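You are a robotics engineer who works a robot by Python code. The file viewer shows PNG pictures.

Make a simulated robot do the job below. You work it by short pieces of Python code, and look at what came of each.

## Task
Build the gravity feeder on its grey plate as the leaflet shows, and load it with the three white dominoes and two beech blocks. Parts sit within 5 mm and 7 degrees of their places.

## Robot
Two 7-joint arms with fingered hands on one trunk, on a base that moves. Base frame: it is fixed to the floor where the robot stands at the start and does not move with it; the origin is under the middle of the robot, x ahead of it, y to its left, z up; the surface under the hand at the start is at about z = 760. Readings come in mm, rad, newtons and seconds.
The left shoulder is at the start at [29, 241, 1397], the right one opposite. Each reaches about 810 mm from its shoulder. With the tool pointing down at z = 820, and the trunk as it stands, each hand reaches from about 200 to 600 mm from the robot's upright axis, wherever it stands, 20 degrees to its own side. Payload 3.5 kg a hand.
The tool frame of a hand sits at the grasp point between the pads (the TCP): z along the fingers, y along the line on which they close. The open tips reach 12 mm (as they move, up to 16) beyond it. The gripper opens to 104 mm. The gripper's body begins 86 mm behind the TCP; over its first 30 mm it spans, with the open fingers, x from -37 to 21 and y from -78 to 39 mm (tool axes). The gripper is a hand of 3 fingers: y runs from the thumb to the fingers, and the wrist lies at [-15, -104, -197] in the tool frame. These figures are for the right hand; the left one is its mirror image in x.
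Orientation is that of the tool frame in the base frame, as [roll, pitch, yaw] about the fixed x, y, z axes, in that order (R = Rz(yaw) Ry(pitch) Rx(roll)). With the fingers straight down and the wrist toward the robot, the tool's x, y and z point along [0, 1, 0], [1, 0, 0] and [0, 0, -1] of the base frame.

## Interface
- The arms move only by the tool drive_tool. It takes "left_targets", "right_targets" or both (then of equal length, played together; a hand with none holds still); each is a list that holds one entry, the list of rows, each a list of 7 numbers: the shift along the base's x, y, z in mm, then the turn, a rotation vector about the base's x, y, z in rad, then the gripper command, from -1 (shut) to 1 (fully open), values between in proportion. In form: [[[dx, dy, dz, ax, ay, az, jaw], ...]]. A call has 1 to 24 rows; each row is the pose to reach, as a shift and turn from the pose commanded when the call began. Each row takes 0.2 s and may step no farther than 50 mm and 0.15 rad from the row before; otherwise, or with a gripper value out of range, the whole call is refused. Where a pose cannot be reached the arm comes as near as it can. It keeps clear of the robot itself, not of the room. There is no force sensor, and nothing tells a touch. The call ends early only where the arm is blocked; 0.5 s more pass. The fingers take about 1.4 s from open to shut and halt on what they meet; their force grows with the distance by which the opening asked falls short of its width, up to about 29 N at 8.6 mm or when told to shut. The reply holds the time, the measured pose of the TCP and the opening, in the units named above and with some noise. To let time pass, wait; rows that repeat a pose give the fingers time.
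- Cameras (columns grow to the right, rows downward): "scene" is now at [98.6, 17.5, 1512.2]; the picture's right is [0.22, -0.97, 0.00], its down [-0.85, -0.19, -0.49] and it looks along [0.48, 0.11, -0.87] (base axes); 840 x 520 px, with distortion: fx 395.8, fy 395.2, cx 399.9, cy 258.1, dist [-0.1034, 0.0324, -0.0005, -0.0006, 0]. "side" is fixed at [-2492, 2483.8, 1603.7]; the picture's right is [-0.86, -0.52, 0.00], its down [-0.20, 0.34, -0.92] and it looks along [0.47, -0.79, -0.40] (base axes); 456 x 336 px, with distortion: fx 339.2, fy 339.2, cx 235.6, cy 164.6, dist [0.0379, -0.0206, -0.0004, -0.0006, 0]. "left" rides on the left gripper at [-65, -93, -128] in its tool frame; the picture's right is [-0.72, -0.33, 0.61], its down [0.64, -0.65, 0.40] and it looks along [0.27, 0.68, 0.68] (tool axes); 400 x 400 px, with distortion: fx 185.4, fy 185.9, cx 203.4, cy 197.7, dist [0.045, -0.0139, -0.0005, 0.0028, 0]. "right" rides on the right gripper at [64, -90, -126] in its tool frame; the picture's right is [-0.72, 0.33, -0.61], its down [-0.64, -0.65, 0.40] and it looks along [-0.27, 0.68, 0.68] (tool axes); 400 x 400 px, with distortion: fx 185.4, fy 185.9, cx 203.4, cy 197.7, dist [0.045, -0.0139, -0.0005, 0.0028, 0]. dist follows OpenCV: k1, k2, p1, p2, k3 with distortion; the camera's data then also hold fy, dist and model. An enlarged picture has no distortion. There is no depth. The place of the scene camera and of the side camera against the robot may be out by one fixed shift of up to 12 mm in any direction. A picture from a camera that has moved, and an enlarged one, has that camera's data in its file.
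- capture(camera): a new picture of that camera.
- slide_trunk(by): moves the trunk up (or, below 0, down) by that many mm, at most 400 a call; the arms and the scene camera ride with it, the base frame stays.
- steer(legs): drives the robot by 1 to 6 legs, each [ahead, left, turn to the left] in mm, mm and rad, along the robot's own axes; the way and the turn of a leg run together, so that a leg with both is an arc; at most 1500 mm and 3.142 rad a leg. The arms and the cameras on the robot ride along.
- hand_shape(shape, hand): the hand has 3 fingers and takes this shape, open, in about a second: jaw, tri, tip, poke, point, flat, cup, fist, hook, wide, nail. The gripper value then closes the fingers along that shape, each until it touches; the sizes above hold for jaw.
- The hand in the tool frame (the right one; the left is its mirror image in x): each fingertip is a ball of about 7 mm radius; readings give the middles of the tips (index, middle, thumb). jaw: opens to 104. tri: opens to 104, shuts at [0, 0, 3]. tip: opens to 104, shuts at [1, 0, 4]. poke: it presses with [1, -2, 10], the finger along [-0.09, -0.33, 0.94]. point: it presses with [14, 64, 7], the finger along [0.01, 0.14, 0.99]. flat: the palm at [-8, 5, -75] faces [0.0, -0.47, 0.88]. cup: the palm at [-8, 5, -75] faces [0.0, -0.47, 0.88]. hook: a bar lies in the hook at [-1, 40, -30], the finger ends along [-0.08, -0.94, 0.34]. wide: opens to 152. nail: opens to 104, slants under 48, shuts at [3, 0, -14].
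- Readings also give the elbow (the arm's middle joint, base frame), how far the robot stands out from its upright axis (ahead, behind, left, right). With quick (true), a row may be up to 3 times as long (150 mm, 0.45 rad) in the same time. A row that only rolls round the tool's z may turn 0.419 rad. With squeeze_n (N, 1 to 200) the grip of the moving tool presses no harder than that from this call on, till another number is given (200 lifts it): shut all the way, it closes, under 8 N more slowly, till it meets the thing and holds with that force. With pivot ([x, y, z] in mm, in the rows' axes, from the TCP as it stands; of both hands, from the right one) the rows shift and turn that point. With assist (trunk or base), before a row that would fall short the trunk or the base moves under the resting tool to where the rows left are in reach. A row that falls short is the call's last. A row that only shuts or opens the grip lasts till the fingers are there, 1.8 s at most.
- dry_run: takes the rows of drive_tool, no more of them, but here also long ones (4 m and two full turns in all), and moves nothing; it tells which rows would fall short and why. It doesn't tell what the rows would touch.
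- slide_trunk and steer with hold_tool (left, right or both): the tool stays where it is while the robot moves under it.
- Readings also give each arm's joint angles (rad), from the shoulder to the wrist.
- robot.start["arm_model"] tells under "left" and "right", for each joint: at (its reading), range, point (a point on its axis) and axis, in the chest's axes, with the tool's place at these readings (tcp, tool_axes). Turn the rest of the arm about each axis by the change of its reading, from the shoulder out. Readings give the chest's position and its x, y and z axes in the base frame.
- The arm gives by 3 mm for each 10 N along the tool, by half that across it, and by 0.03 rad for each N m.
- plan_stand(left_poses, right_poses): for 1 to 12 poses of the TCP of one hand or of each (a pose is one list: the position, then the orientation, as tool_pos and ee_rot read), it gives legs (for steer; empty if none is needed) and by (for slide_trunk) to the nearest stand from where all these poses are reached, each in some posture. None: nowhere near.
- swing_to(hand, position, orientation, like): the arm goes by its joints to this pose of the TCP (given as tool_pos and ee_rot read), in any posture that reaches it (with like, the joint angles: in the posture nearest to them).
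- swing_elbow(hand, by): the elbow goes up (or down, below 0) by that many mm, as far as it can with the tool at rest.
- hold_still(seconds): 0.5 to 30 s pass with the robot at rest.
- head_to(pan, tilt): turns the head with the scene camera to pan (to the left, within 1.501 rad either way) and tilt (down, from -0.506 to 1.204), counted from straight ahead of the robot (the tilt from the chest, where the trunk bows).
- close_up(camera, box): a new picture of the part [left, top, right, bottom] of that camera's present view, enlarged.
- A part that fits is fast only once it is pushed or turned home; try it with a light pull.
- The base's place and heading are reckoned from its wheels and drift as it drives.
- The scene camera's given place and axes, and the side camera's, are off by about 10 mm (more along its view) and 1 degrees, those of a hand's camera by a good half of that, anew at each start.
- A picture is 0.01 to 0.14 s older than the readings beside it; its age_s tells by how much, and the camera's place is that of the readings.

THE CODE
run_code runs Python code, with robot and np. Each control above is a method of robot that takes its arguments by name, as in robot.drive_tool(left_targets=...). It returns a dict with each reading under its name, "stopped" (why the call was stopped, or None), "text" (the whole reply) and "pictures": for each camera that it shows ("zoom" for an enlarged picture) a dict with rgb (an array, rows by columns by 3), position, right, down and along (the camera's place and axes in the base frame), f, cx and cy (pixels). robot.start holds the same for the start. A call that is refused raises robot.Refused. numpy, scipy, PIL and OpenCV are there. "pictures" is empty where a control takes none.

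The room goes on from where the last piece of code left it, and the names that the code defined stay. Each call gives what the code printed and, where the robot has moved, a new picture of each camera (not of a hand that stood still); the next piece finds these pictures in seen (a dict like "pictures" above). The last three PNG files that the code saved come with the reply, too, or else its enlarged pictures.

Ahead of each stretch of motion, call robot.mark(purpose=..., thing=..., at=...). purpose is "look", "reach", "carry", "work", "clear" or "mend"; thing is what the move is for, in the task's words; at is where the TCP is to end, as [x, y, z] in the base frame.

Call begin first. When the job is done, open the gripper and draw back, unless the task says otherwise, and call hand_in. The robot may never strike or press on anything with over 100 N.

Request:
begin()

```text
The code runs in /workdir/runs/start0.
time_s: 0.0
left_tool_pos: [378.6, 281.9, 1041.6]
left_ee_rot: [-3.141, -0.001, 1.571]
left_gripper_width: 103.8
left_shape: jaw
left_fingertips: [[-5.4, 57.9, 3.3], [10.5, 59.3, 4.1], [-0.5, -58.2, 3.0]]
left_joint angles: [-0.054, 0.604, -0.126, 2.267, 0.351, -1.421, 0.464]
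left_elbow: [36.9, 409.1, 1143.4]
right_tool_pos: [492.6, -21.9, 1094.5]
right_ee_rot: [3.142, 0.0, 1.573]
right_gripper_width: 103.7
right_shape: jaw
right_fingertips: [[6.4, 58.0, 2.8], [-11.6, 58.8, 3.9], [0.4, -58.9, 2.2]]
right_joint angles: [1.143, 0.297, -1.367, 1.705, -2.62, 1.524, -1.822]
right_elbow: [299.8, -301.6, 1272.3]
trunk travel left (down, up): [-492.0, 262.0]
robot x, y, heading: [2.1, 2.0, 0.002]
stands out: [568.0, 240.0, 482.0, 362.0]
chest position: [8.9, -0.1, 1397.0]
chest axes: [[0.9997, 0.0, -0.025], [0.0, 1.0, 0.0], [0.025, 0.0, 0.9997]]
head pan, tilt: [0.223, 1.061]
at 0 s; pictures: scene, right, left, side
```

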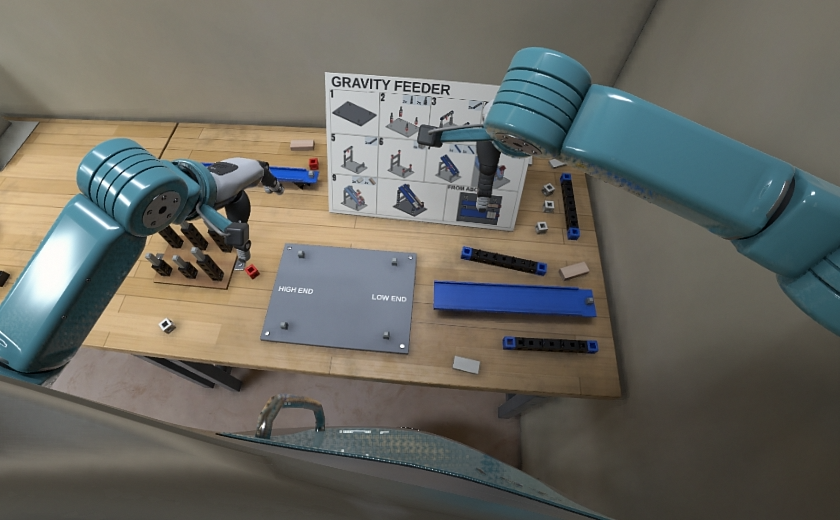

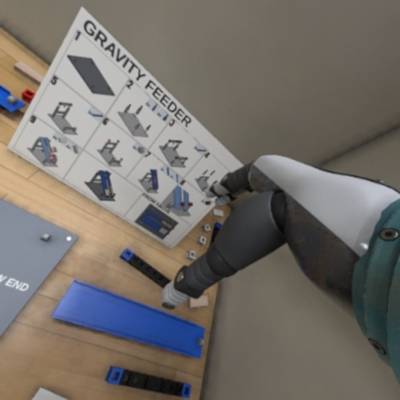

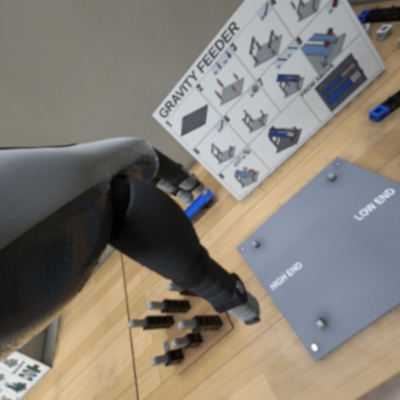

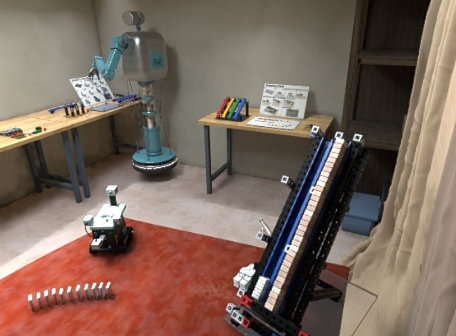

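```python
import numpy as np, cv2
from PIL import Image
print(robot.start.keys())
for k,v in robot.start['pictures'].items(): print(k,{a:b for a,b in v.items() if a!='rgb'})
print(robot.start['arm_model'])
r=robot.close_up(camera='scene',box=[320,65,530,235])
print(r['pictures'].keys(), r['pictures']['zoom']['rgb'].shape)
r=robot.close_up(camera='right',box=[0,0,260,260])
r=robot.close_up(camera='left',box=[140,0,400,220])
```

```text
dict_keys(['stopped', 'text', 'time_s', 'left_tool_pos', 'left_ee_rot', 'left_gripper_width', 'left_shape', 'left_fingertips', 'left_joint angles', 'left_elbow', 'right_tool_pos', 'right_ee_rot', 'right_gripper_width', 'right_shape', 'right_fingertips', 'right_joint angles', 'right_elbow', 'trunk travel left (down, up)', 'robot x, y, heading', 'stands out', 'chest position', 'chest axes', 'head pan, tilt', 'pictures', 'arm_model'])
scene {'position': array([  98.6,   17.5, 1512.2]), 'right': array([ 0.2222, -0.975 ,  0.    ]), 'down': array([-0.8514, -0.194 , -0.4873]), 'along': array([ 0.4752,  0.1083, -0.8732]), 'f': 395.8, 'cx': 399.9, 'cy': 258.1, 'fy': 395.2, 'dist': array([-0.1034,  0.0324, -0.0005, -0.0006,  0.    ]), 'model': 'radial', 'age_s': 0.019}
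right {'position': array([ 400.4,   41.7, 1222.2]), 'right': array([ 0.3266, -0.7191,  0.6134]), 'down': array([-0.653 , -0.6409, -0.4036]), 'along': array([ 0.6833, -0.2687, -0.6788]), 'f': 185.4, 'cx': 203.4, 'cy': 197.7, 'fy': 185.9, 'dist': array([ 0.045 , -0.0139, -0.0005,  0.0028,  0.    ]), 'model': 'radial', 'age_s': 0.027}
left {'position': array([ 288.4,  216.3, 1171.2]), 'right': array([-0.3256, -0.7194, -0.6135]), 'down': array([-0.6534,  0.6403, -0.4039]), 'along': array([ 0.6834,  0.2694, -0.6785]), 'f': 185.4, 'cx': 203.4, 'cy': 197.7, 'fy': 185.9, 'dist': array([ 0.045 , -0.0139, -0.0005,  0.0028,  0.    ]), 'model': 'radial', 'age_s': 0.017}
side {'position': array([-2492. ,  2483.8,  1603.7]), 'right': array([-0.8572, -0.515 ,  0.    ]), 'down': array([-0.2042,  0.3399, -0.918 ]), 'along': array([ 0.4728, -0.7869, -0.3965]), 'f': 339.2, 'cx': 235.6, 'cy': 164.6, 'fy': 339.2, 'dist': array([ 0.0379, -0.0206, -0.0004, -0.0006,  0.    ]), 'model': 'radial', 'age_s': 0.036}
{'left': {'at': [-0.05498, 0.60441, -0.12479, 2.26788, 0.35011, -1.41983, 0.46513], 'range': [[-1.15192, 2.96706], [-0.40143, 2.56563], [-2.56563, 2.56563], [0.03491, 2.51327], [-2.86234, 2.86234], [-2.00713, 2.00713], [-3.00197, 3.00197]], 'point': [[20.0, 173.5, 0.0], [20.0, 240.5, 0.0], [15.9, 291.9, -74.3], [34.7, 409.0, -251.4], [121.9, 380.1, -233.3], [270.6, 296.2, -151.7], [304.8, 296.2, -194.7]], 'axis': [[0.0, -1.0, 0.0], [0.9985, 0.0, -0.0549], [0.0452, -0.5683, 0.8216], [-0.1553, -0.8164, -0.5562], [-0.7856, 0.4434, -0.4315], [-0.3513, -0.8938, -0.2789], [-0.6216, -0.0001, 0.7833]], 'slides': [False, False, False, False, False, False, False], 'tcp': [380.0, 281.1, -346.2], 'tool_axes': [[0.0, 1.0, 0.0001], [0.9997, 0.0, 0.025], [0.025, 0.0001, -0.9997]]}, 'right': {'at': [1.14284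, 0.29618, -1.36712, 1.70519, -2.61956, 1.52385, -1.82282], 'range': [[-1.15192, 2.96706], [-0.40143, 2.56563], [-2.56563, 2.56563], [0.03491, 2.51327], [-2.86234, 2.86234], [-2.00713, 2.00713], [-3.00197, 3.00197]], 'point': [[20.0, -173.5, 0.0], [20.0, -240.5, 0.0], [98.7, -266.9, -35.9], [292.3, -301.7, -117.8], [338.4, -220.2, -118.4], [380.9, -37.1, -96.0], [415.1, -37.1, -139.1]], 'axis': [[0.0, -1.0, 0.0], [-0.4151, 0.0, -0.9098], [0.8702, -0.2919, -0.397], [0.3527, -0.1935, 0.9155], [0.2244, 0.9673, 0.118], [-0.7587, 0.2494, -0.6018], [0.6215, -0.0001, -0.7834]], 'slides': [False, False, False, False, False, False, False], 'tcp': [490.2, -22.0, -290.6], 'tool_axes': [[0.0001, 1.0, 0.0], [0.9997, -0.0001, 0.0248], [0.0248, 0.0, -0.9997]]}}
dict_keys(['zoom']) (519, 840, 3)
at 0 s; pictures: 002_zoom.png, 003_zoom.png, 004_zoom.png
```

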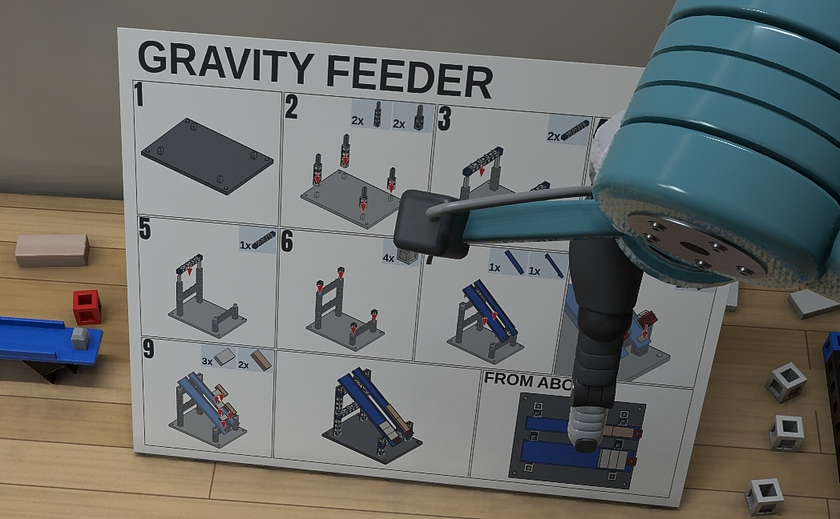

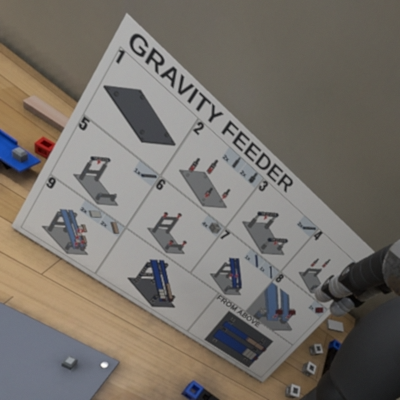

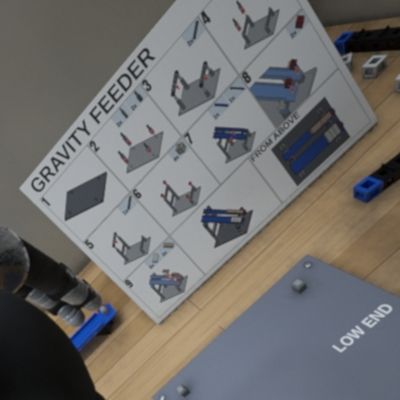

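```python
def cu(cam,box,name=None,scale=1):
    r=robot.close_up(camera=cam,box=box)
    p=r['pictures']['zoom']
    if name:
        im=p['rgb']
        if scale!=1: im=cv2.resize(im,None,fx=scale,fy=scale,interpolation=cv2.INTER_CUBIC)
        Image.fromarray(im).save(name)
    return p
p=cu('scene',[325,80,465,167],'a.png',1.7)
p=cu('scene',[325,130,465,217],'b.png',1.7)
p=cu('scene',[390,140,530,227],'c.png',1.7)
print({a:b for a,b in p.items() if a!='rgb'})
```

```text
{'position': array([  98.6,   17.5, 1512.2]), 'right': array([ 0.2222, -0.975 ,  0.    ]), 'down': array([-0.8514, -0.194 , -0.4873]), 'along': array([ 0.4752,  0.1083, -0.8732]), 'f': 2298.9, 'cx': 63.2, 'cy': 700.4, 'age_s': 0.019}
at 0 s; pictures: a.png, b.png, c.png
```

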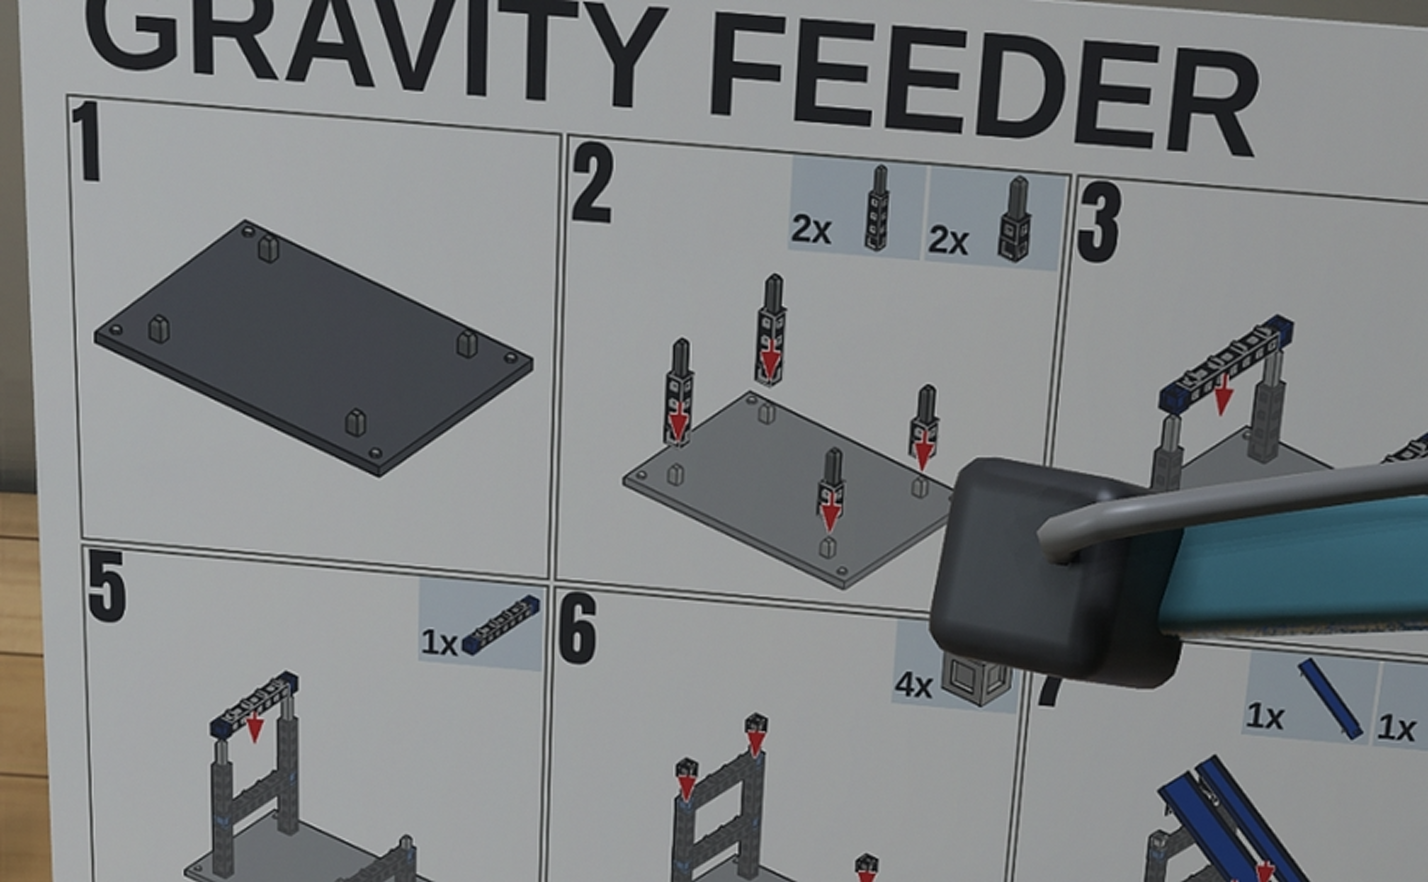

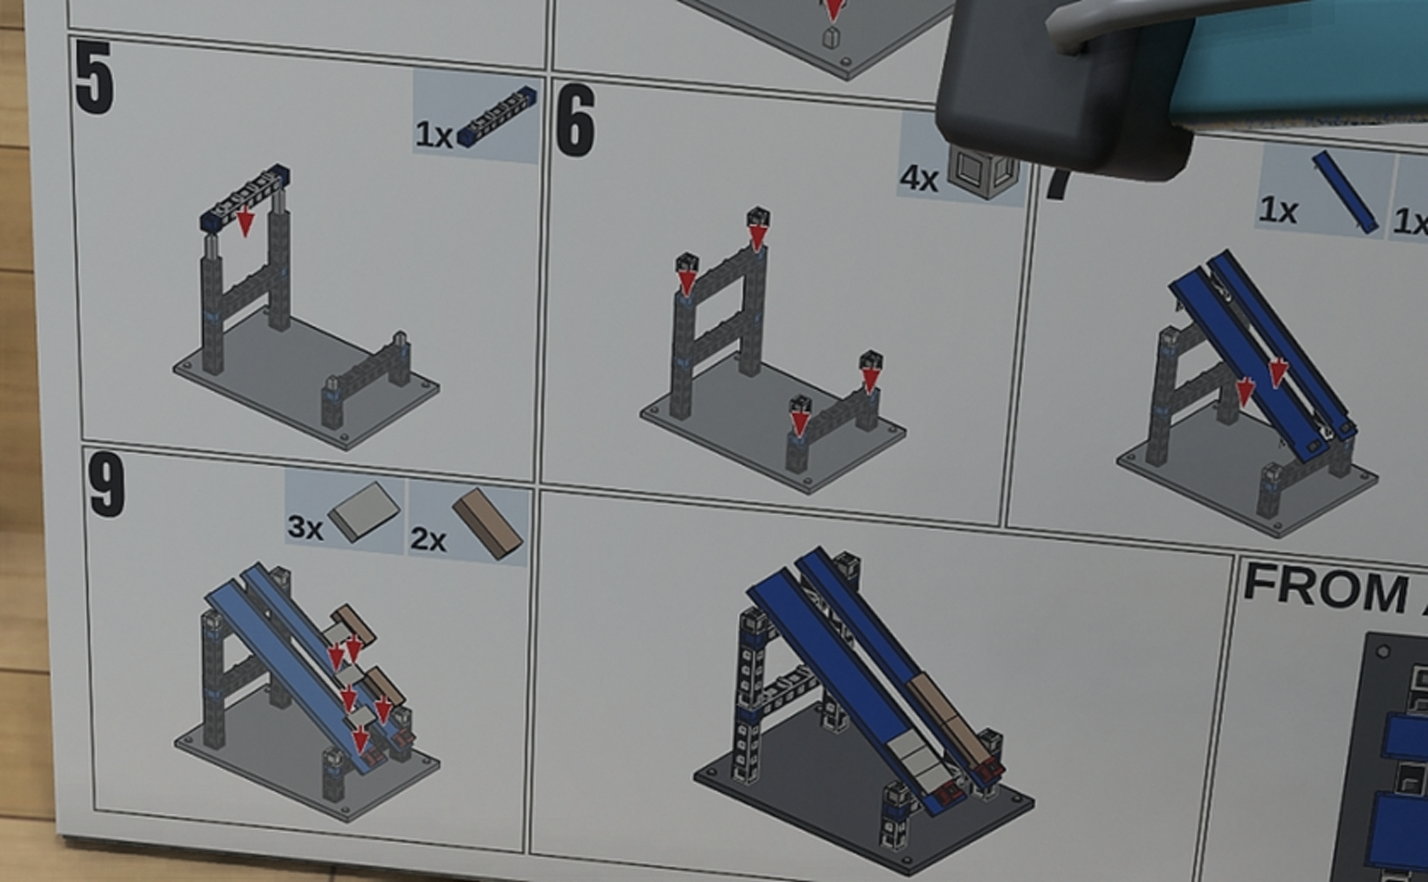

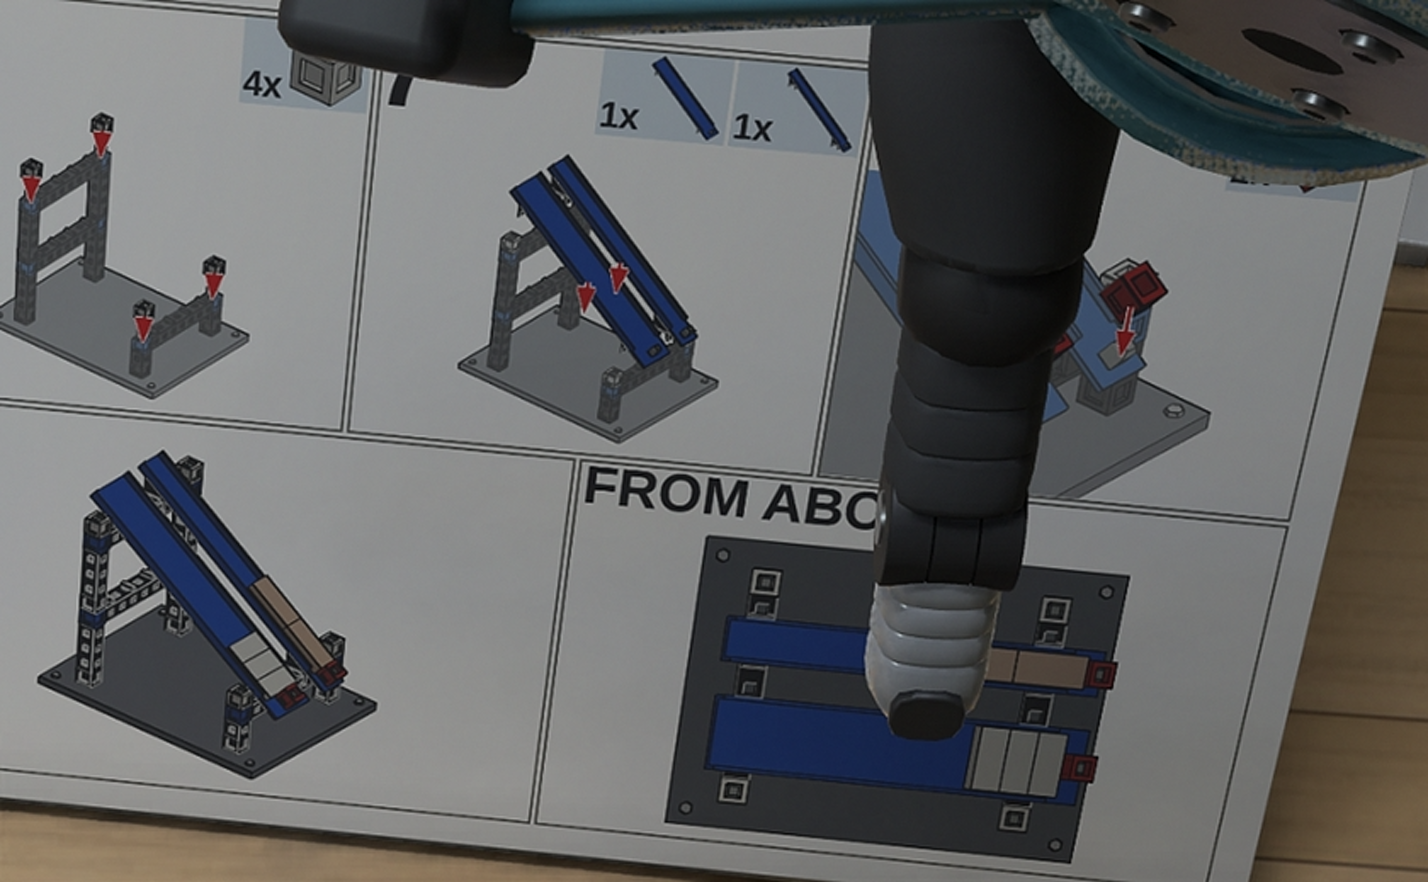

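```python
p=cu('left',[270,0,340,70],'a.png',2.2)
p=cu('left',[290,0,375,85],'b.png',2.2)
p=cu('left',[300,50,380,130],'c.png',2.2)
```

```text
at 0 s; pictures: a.png, b.png, c.png
```

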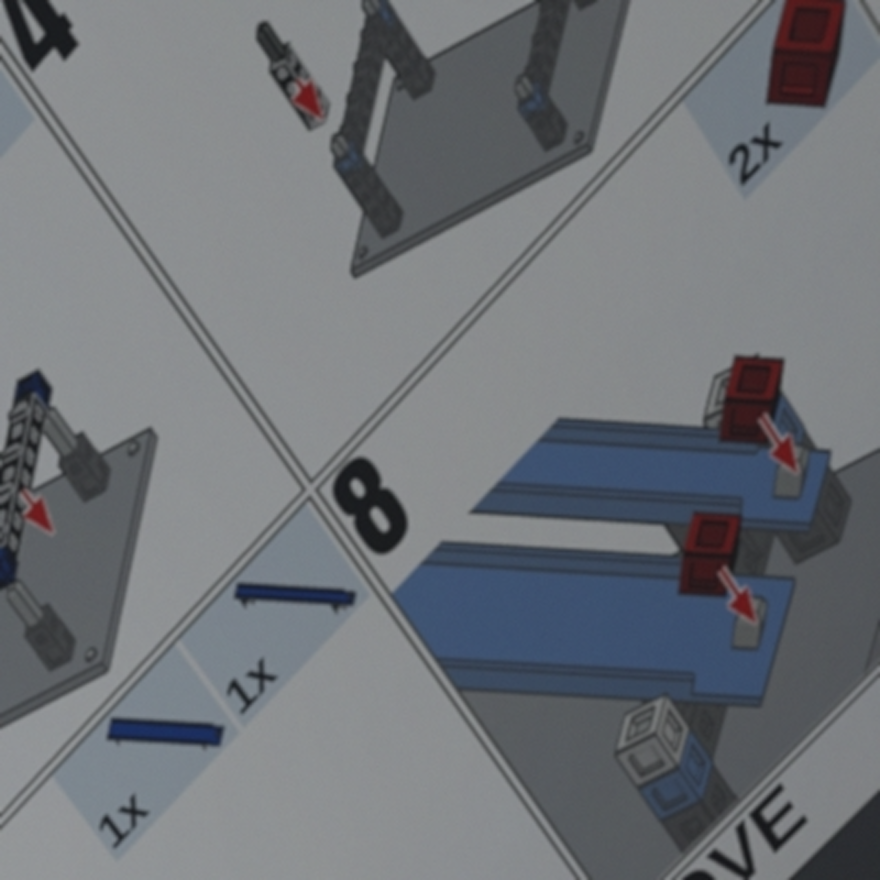

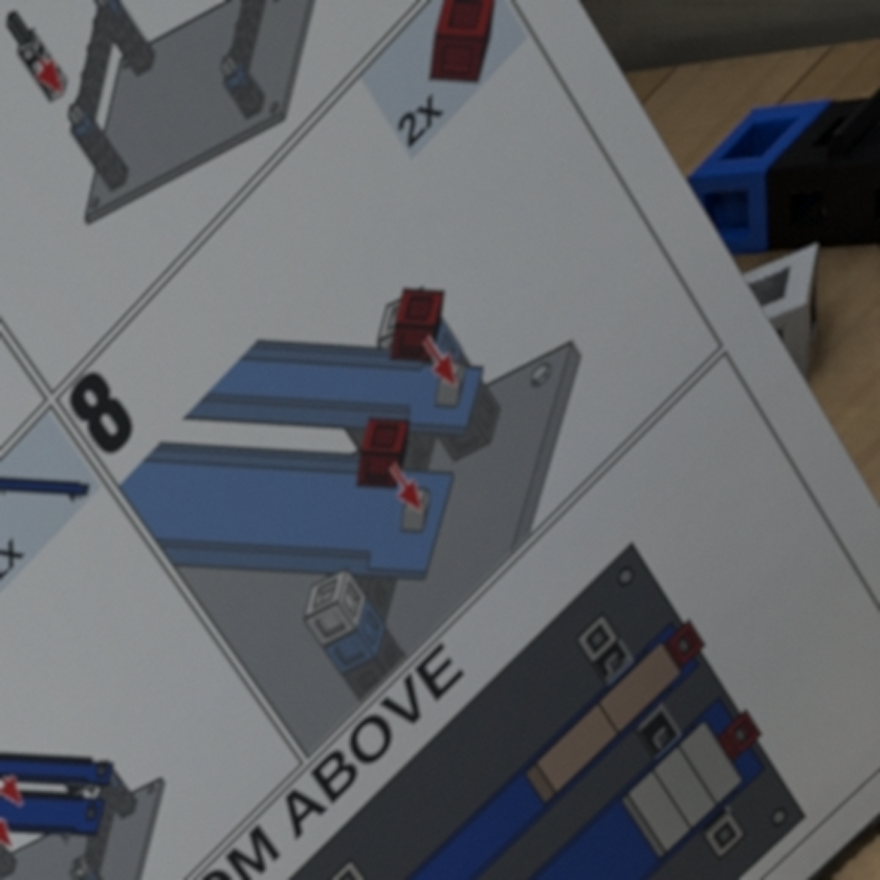

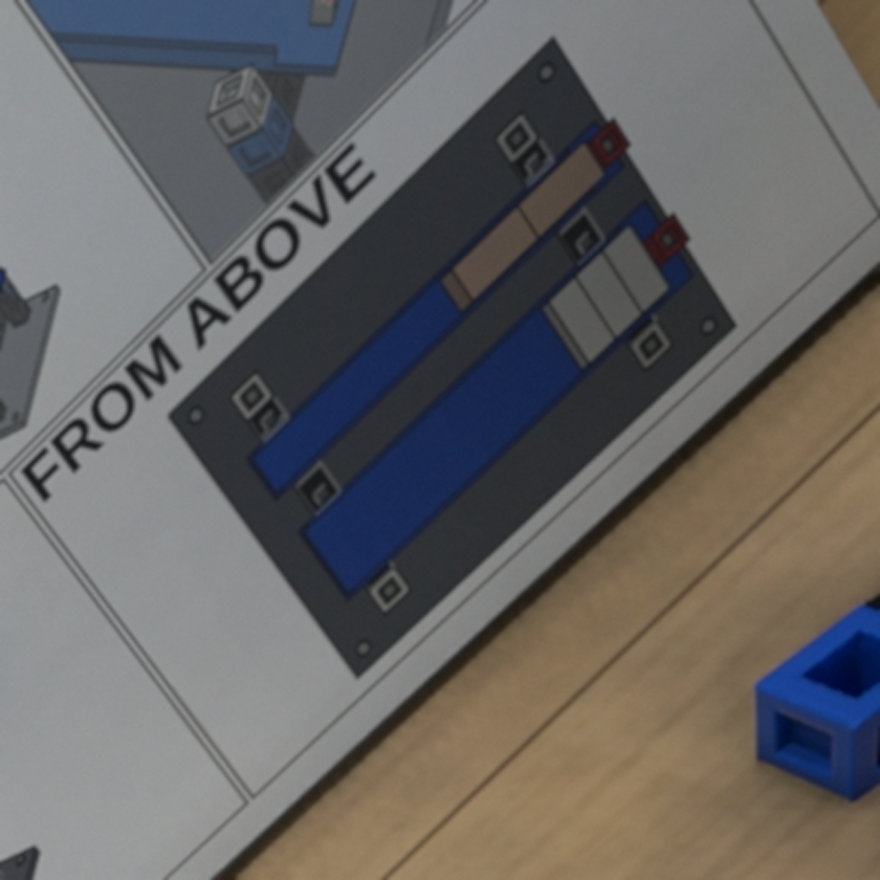

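```python
p=cu('scene',[130,200,280,293],'a.png',1.7)
p=cu('scene',[420,235,620,385],'b.png',1.7)
p=cu('scene',[490,145,630,245],'c.png',1.7)
```

```text
at 0 s; pictures: a.png, b.png, c.png
```

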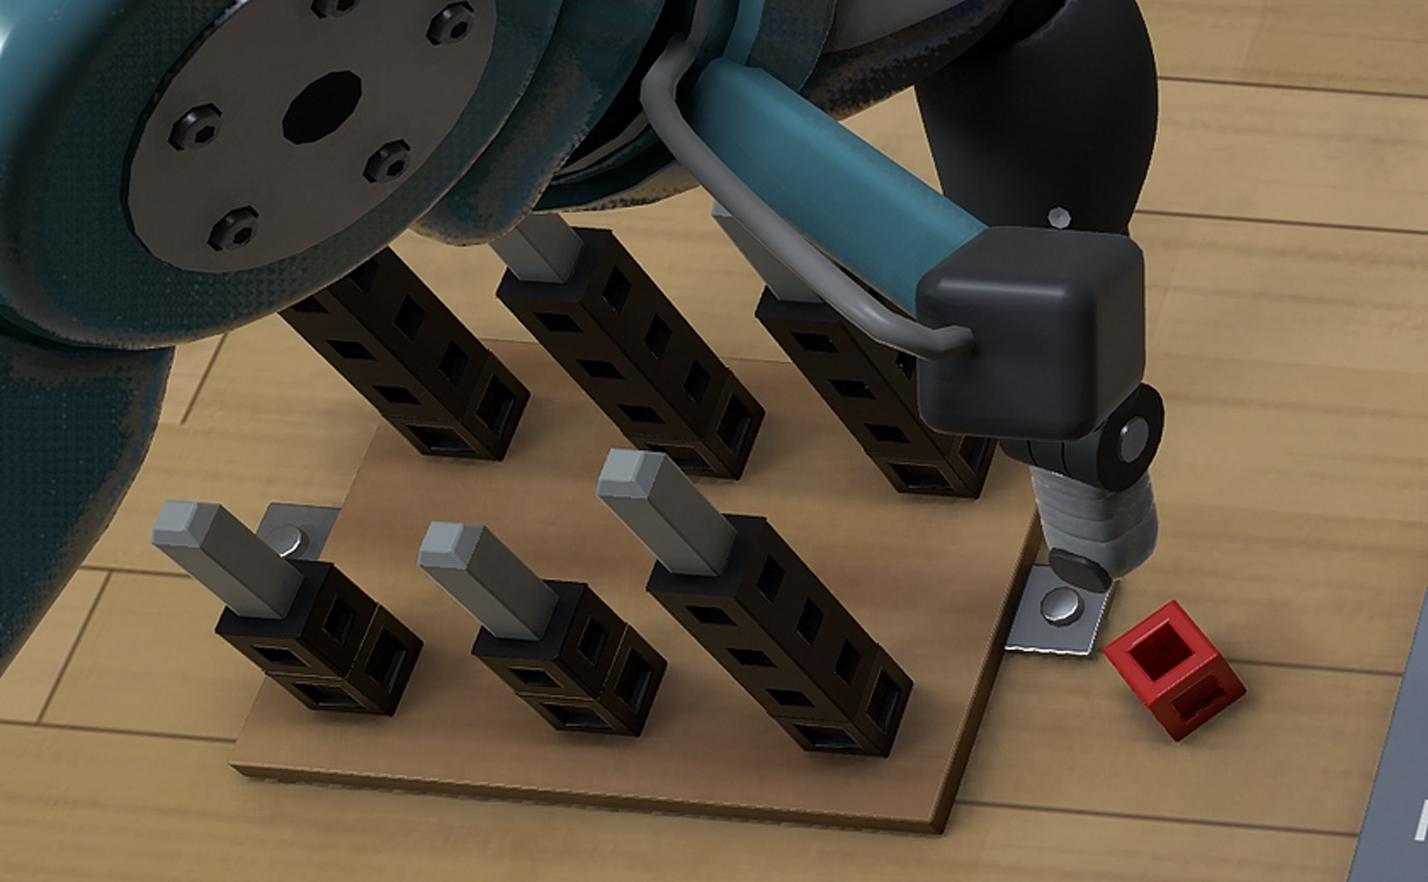

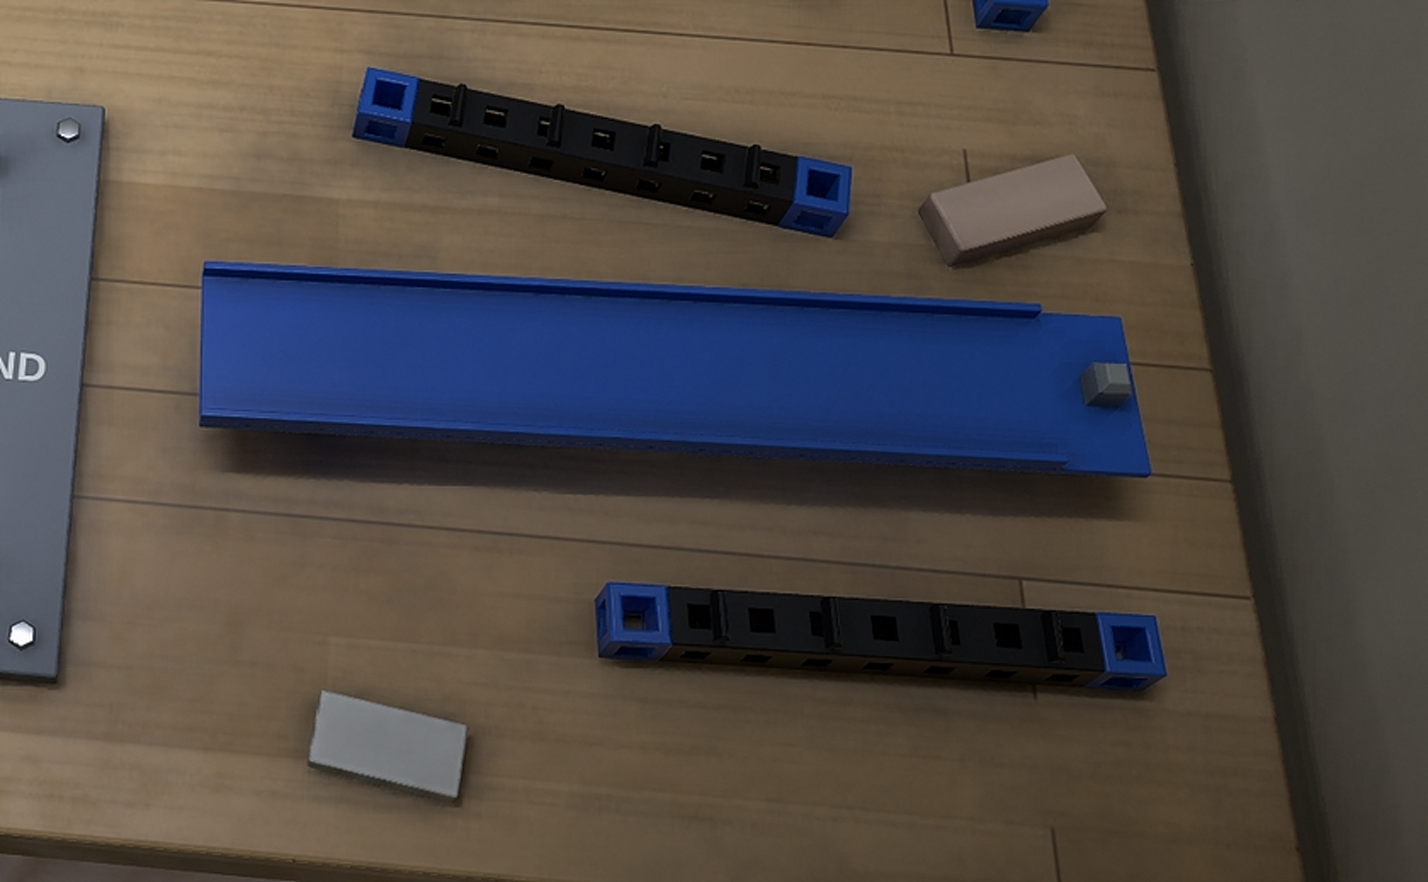

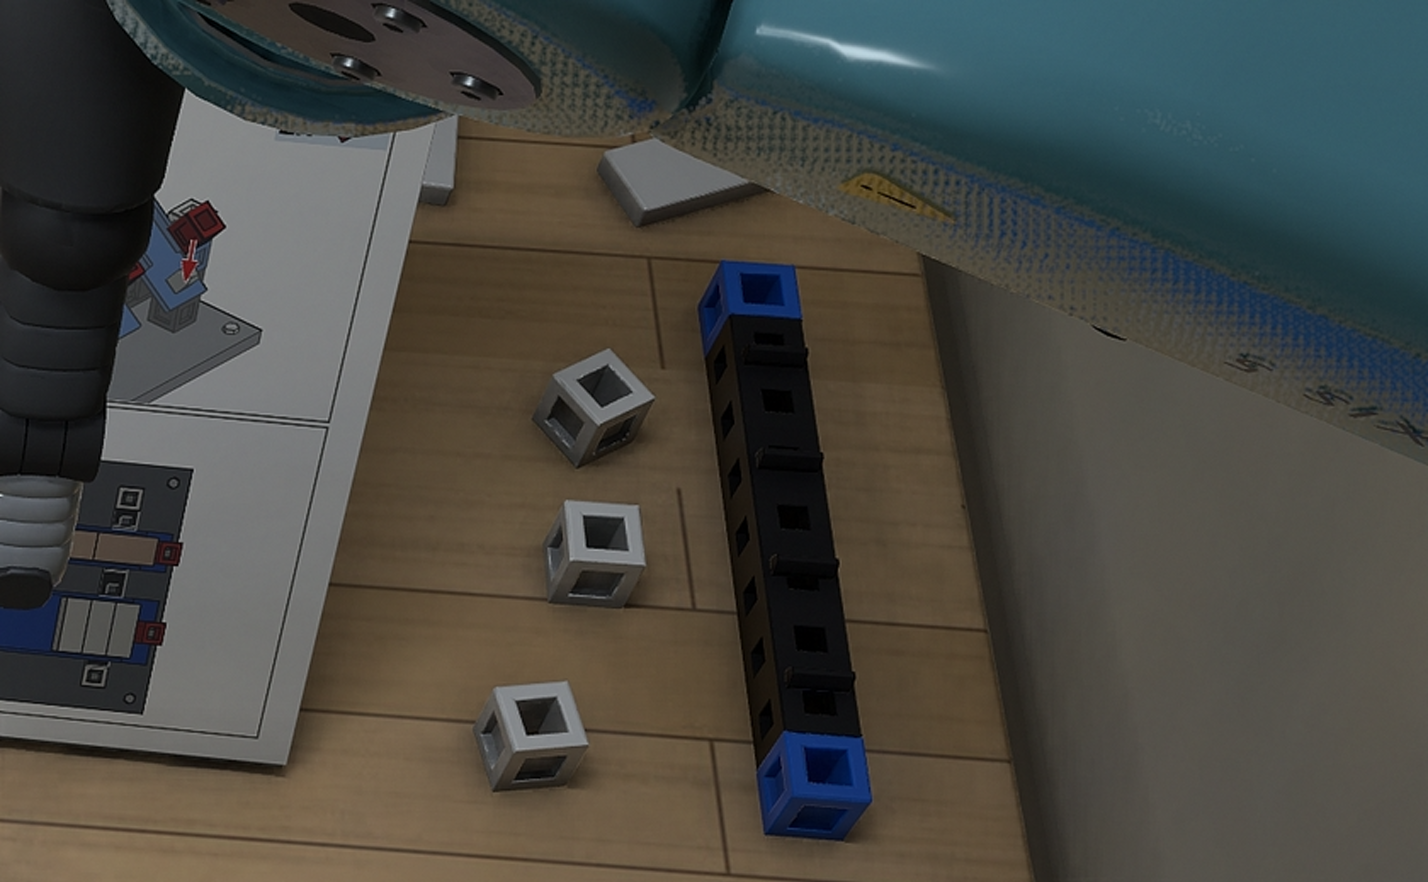

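```python
p=cu('scene',[245,235,435,360],'a.png',1.7)
p=cu('scene',[190,125,335,215],'b.png',1.7)
p=cu('side',[30,50,170,150],'c.png',2)
```

```text
at 0 s; pictures: a.png, b.png, c.png
```

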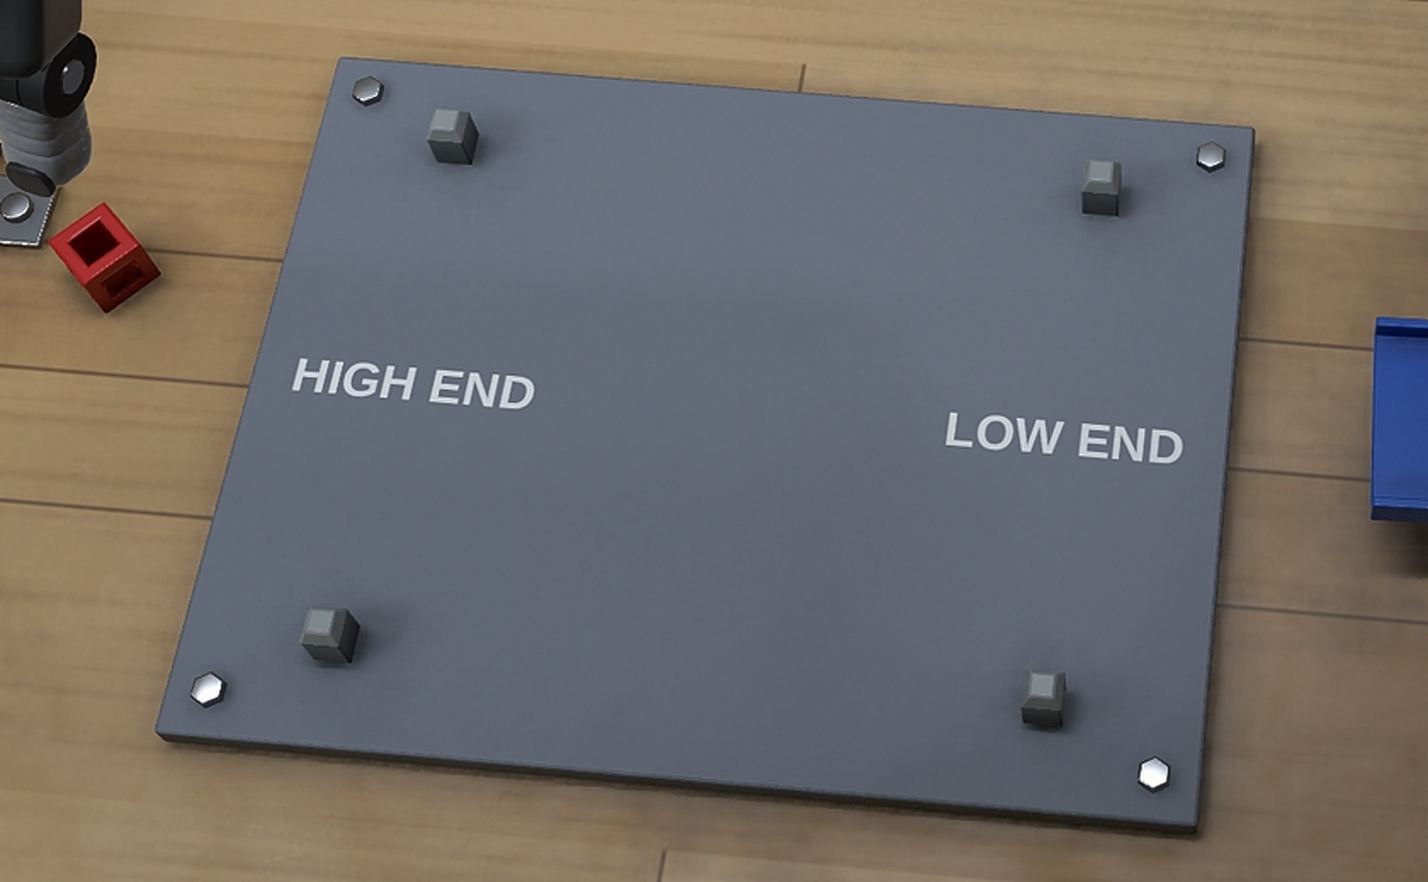

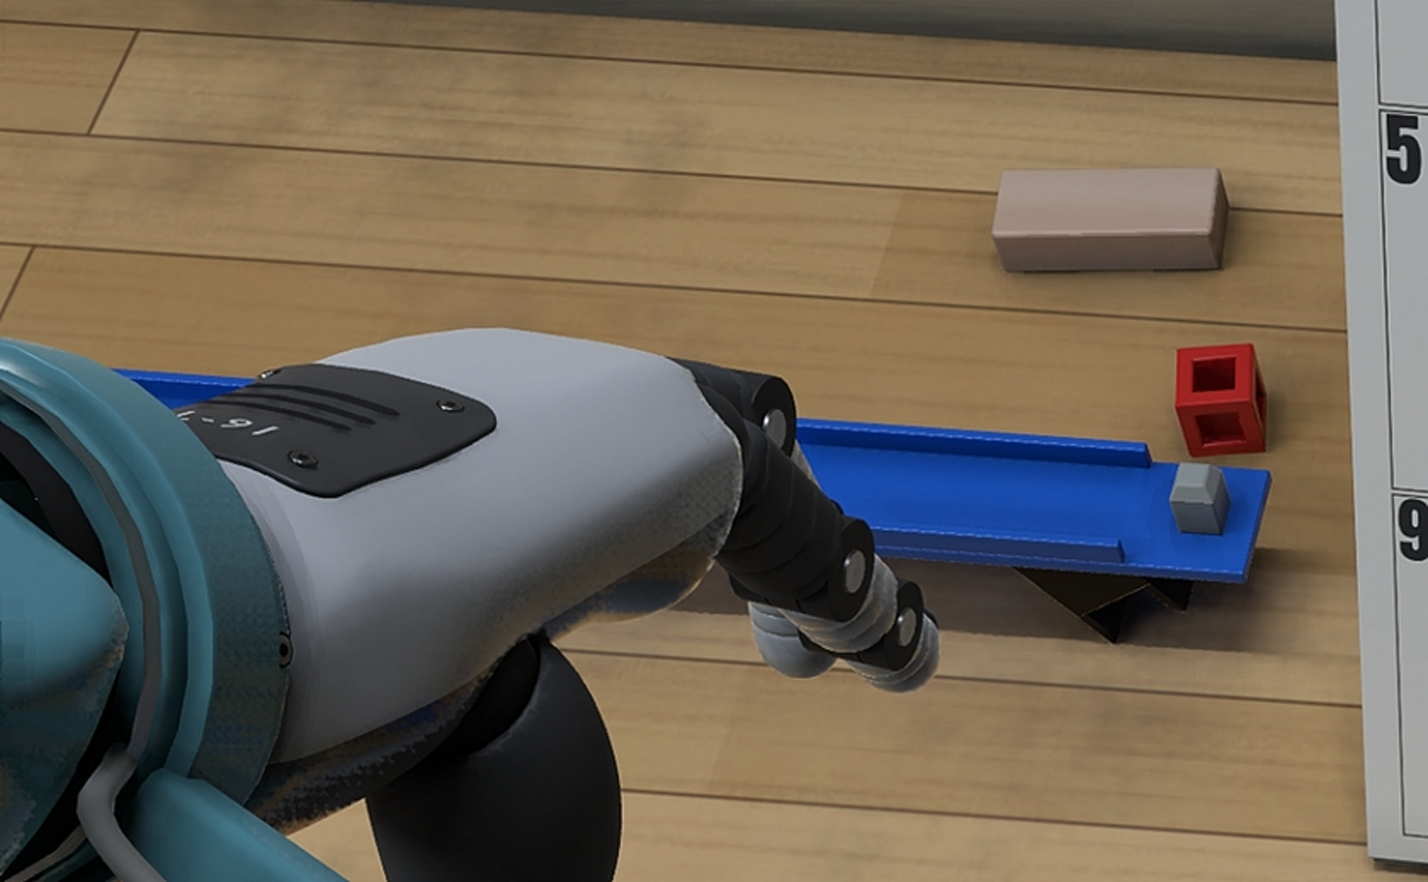

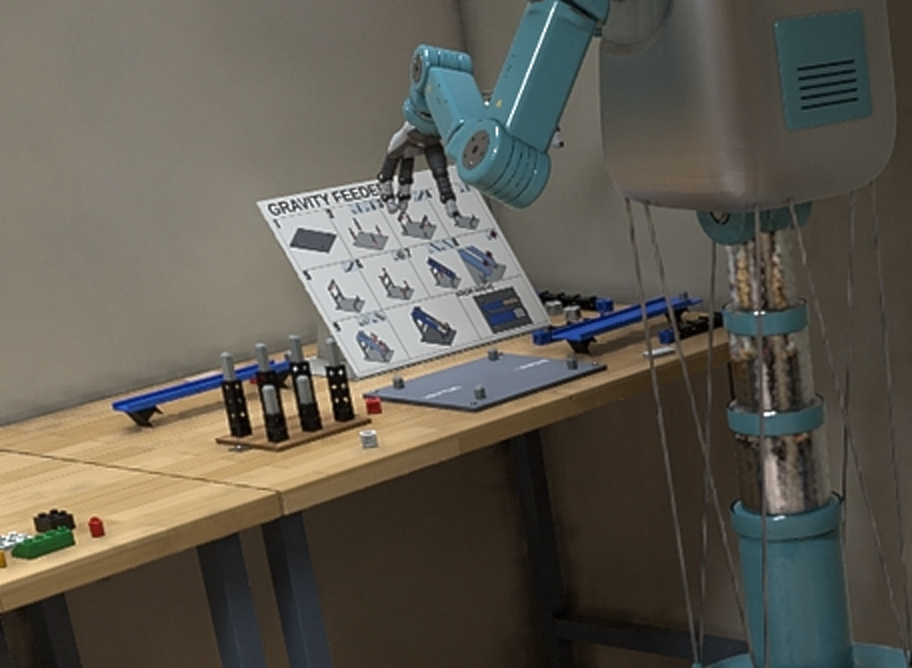

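```python
from scipy.spatial.transform import Rotation as Rot
np.set_printoptions(precision=2,suppress=True,linewidth=160)
def camR(p): 
    R=np.array([p['right'],p['down'],p['along']]).T
    u,s,vt=np.linalg.svd(R); return u@vt
def Kof(p): return np.array([[p['f'],0,p['cx']],[0,p.get('fy',p['f']),p['cy']],[0,0,1.]])
def dof(p): return np.array(p['dist'],float) if 'dist' in p and p['dist'] is not None else np.zeros(5)
def ray(p,uv):
    n=cv2.undistortPointsIter(np.array(uv,float).reshape(-1,1,2),Kof(p),dof(p),None,None,(cv2.TERM_CRITERIA_COUNT,50,0)).reshape(-1,2)
    d=np.c_[n,np.ones(len(n))]@camR(p).T
    return d/np.linalg.norm(d,axis=1)[:,None]
def onz(p,uv,z):
    d=ray(p,uv); o=np.array(p['position'])
    return (o+d*((z-o[2])/d[:,2])[:,None]).squeeze()
def proj(p,X):
    X=np.atleast_2d(np.array(X,float)); Xc=(X-np.array(p['position']))@camR(p)
    uv,_=cv2.projectPoints(Xc.reshape(-1,1,3),np.zeros(3),np.zeros(3),Kof(p),dof(p))
    return uv.reshape(-1,2).squeeze()
def tri(obs):
    A=np.zeros((3,3));b=np.zeros(3)
    for p,uv in obs:
        d=ray(p,uv)[0];M=np.eye(3)-np.outer(d,d);A+=M;b+=M@np.array(p['position'])
    X=np.linalg.solve(A,b)
    return X,[float(np.linalg.norm(np.cross(ray(p,uv)[0],X-np.array(p['position'])))) for p,uv in obs]
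S0=robot.start['pictures']
sc=S0['scene']
pts={'plateFL':(286,244,768),'plateFR':(416,254,768),'plateNR':(408,352,768),'plateNL':(261,339,768),
'pegFL':(301,253,785),'pegFR':(395,260,785),'pegNL':(284,324,785),'pegNR':(387,334,785),
'beam1a':(466,251,785),'beam1b':(541,267,785),'beam2a':(509,342,785),'beam2b':(594,346,785),'beam3a':(567,177,785),'beam3b':(574,232,785),
'wide a':(434,295,800),'wide b':(595,302,800),'narrow b':(318,177,800),'narrow a':(200,168,800),
'red1':(251,269,785),'red2':(313,161,785),'w1':(166,324,785),'w2':(549,187,785),'w3':(549,204,785),'w4':(542,226,785),
'dom1':(466,364,768),'dom2':(558,162,768),'dom3':(531,162,768),'beech1':(574,269,778),'beech2':(302,144,778),
'leafL':(330,212,760),'leafR':(514,231,760),'tableNR':(622,397,760),'tableN':(262,368,760),'tableF':(310,127,760),'tableFR':(588,175,760)}
for k,v in pts.items(): print(k,onz(sc,v[:2],v[2]))
for nm,a,b,c in [('pegFR',(395,260),(46,236),(333,176)),('screwFR',(410,259),(68,239),(338,164))]:
    print(nm,tri([(sc,a),(S0['right'],b),(S0['left'],c)]))
print(tri([(sc,(284,324)),(S0['left'],(320,322))]))
print(tri([(sc,(325,72)),(S0['left'],(153,115)),(S0['right'],(83,7))]))
```

```text
plateFL [482.39 363.74 768.  ]
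plateFR [521.24  78.05 768.  ]
plateNR [306.27  48.92 768.  ]
plateNL [265.53 334.89 768.  ]
pegFL [459.59 316.04 785.  ]
pegFR [487.56 116.69 785.  ]
pegNL [300.84 294.76 785.  ]
pegNR [326.94  94.76 785.  ]
beam1a [542.54 -25.88 785.  ]
beam1b [ 539.32 -186.88  785.  ]
beam2a [ 361.85 -135.51  785.  ]
beam2b [ 388.16 -299.32  785.  ]
beam3a [ 805.81 -239.27  785.  ]
beam3b [ 645.7  -256.44  785.  ]
wide a [420.04  22.13 800.  ]
wide b [ 474.63 -295.01  800.  ]
narrow b [656.4  341.88 800.  ]
narrow a [623.66 637.86 800.  ]
red1 [399.14 406.79 785.  ]
red2 [714.64 377.84 785.  ]
w1 [244.06 527.94 785.  ]
w2 [ 763.01 -196.1   785.  ]
w3 [ 711.43 -197.67  785.  ]
w4 [ 645.18 -184.04  785.  ]
dom1 [307.39 -63.13 768.  ]
dom2 [ 868.05 -221.89  768.  ]
dom3 [ 850.69 -153.    768.  ]
beech1 [ 554.59 -259.81  778.  ]
beech2 [770.64 429.16 778.  ]
leafL [592.13 297.61 760.  ]
leafR [ 635.05 -127.69  760.  ]
tableNR [ 307.73 -365.    760.  ]
tableN [213.54 314.71 760.  ]
tableF [852.69 440.34 760.  ]
tableFR [ 850.53 -302.13  760.  ]
pegFR (array([490.4 , 111.76, 783.57]), [5.512924032827312, 6.133080564999924, 5.981207895508422])
screwFR (array([509.58,  83.55, 769.14]), [5.783358061533783, 5.267723655372392, 3.806781523426074])
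(array([303.89, 292.57, 782.48]), [3.899318339890333, 3.89931833989026])
(array([ 742.89,  300.82, 1024.2 ]), [14.631469280217535, 7.039246201058631, 9.759072281614554])
at 0 s; pictures: none, as the robot has not moved
```

```python
print(onz(sc,[(520,420),(520,445),(521,470)],0))
def Rdown(yaw,tilt=0):
    # yaw: heading of tool y (thumb->fingers) from base x ; tilt: fingers lean forward (along +y tool) 
    R0=np.array([[0,1,0],[1,0,0],[0,0,-1.]]).T
    return Rot.from_euler('z',yaw,degrees=True).as_matrix()@Rot.from_euler('y',-tilt,degrees=True).as_matrix()@R0
def pose(p,R): return list(map(float,p))+list(map(float,Rot.from_matrix(R).as_euler('xyz')))
def ps(hand,lst):
    r=robot.plan_stand(**{hand+'_poses':[pose(p,R) for p,R in lst]})
    return r['text']
print(Rdown(0,20))
for nm,h,p,R in [('dom2','right',(868,-222,775),Rdown(0)),('dom2 t','right',(868,-222,775),Rdown(0,25)),('dom3','right',(850,-153,775),Rdown(0)),('w2','right',(763,-196,775),Rdown(0)),('beam3','right',(725,-248,775),Rdown(90)),('beam3','right',(725,-248,775),Rdown(-90)),('beech2','left',(770,429,775),Rdown(0)),('narrow','left',(640,490,790),Rdown(8)),('post','left',(330,500,830),Rdown(8)),('postNR','left',(327,95,800),Rdown(8)),('postFR','left',(488,116,800),Rdown(8))]:
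    print(nm,ps(h,[(p,R)]))
```

```text
[[ 359.39 -371.69    0.  ]
 [ 273.76 -380.33    0.  ]
 [ 192.56 -392.28    0.  ]]
[[ 0.    0.94  0.34]
 [ 1.    0.    0.  ]
 [ 0.    0.34 -0.94]]
dom2 legs: [[150.0, 0.0, 0.0], [0.0, 0.0, 0.262]]
by: -300.0
dom2 t legs: [[150.0, 0.0, 0.0]]
by: -300.0
dom3 legs: [[150.0, 0.0, 0.0], [0.0, 0.0, 0.262]]
by: -300.0
w2 legs: [[150.0, 0.0, 0.0]]
by: -300.0
beam3 legs: [[150.0, -75.0, 0.0], [0.0, 0.0, 0.262]]
by: -300.0
beam3 legs: [[150.0, 75.0, 0.0]]
by: -300.0
beech2 legs: [[150.0, 75.0, 0.0]]
by: -300.0
narrow legs: []
by: -400.0
post legs: []
by: -100.0
postNR legs: []
by: 0.0
postFR legs: []
by: -100.0
at 0 s; pictures: scene, side
```

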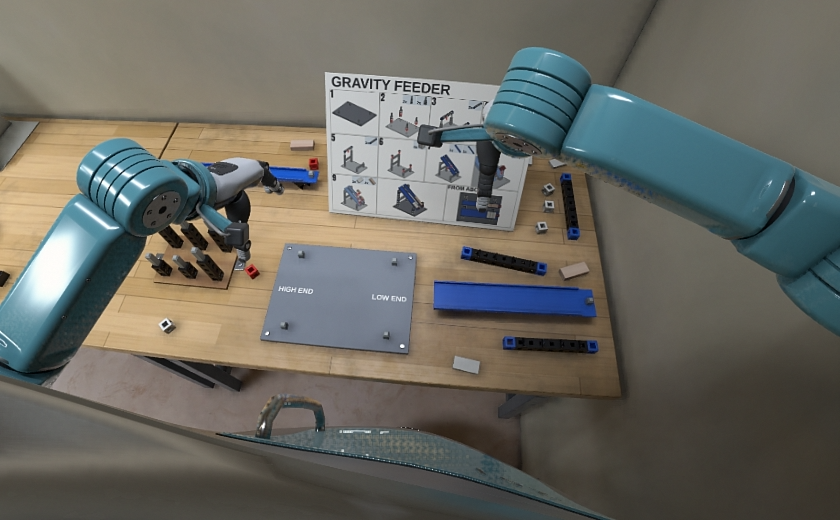

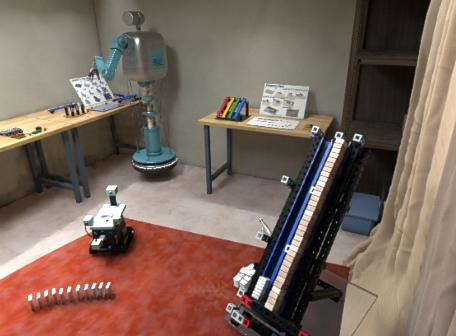

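```python
pz=cu('side',[60,0,220,190],'a.png',2.5)
print(pz['rgb'].shape)
im=cv2.resize(pz['rgb'],None,fx=2.5,fy=2.5,interpolation=cv2.INTER_CUBIC)
for z in range(0,1700,100):
    for dx,col in [(0,(255,0,0))]:
        u=proj(pz,[dx,0,z])*2.5
        cv2.circle(im,tuple(int(a) for a in u),3,col,-1); cv2.putText(im,str(z),(int(u[0])+5,int(u[1])),0,0.4,(255,255,0),1)
for z in (200,760,1100):
    a=np.linspace(0,2*np.pi,60)
    u=proj(pz,np.c_[200*np.cos(a),200*np.sin(a),np.full(60,z)])*2.5
    cv2.polylines(im,[u.astype(np.int32)],True,(0,255,0),1)
Image.fromarray(im).save('a.png')
p=cu('scene',[150,340,650,520],'b.png',1.5)
```

```text
(334, 456, 3)
at 0 s; pictures: a.png, b.png
```

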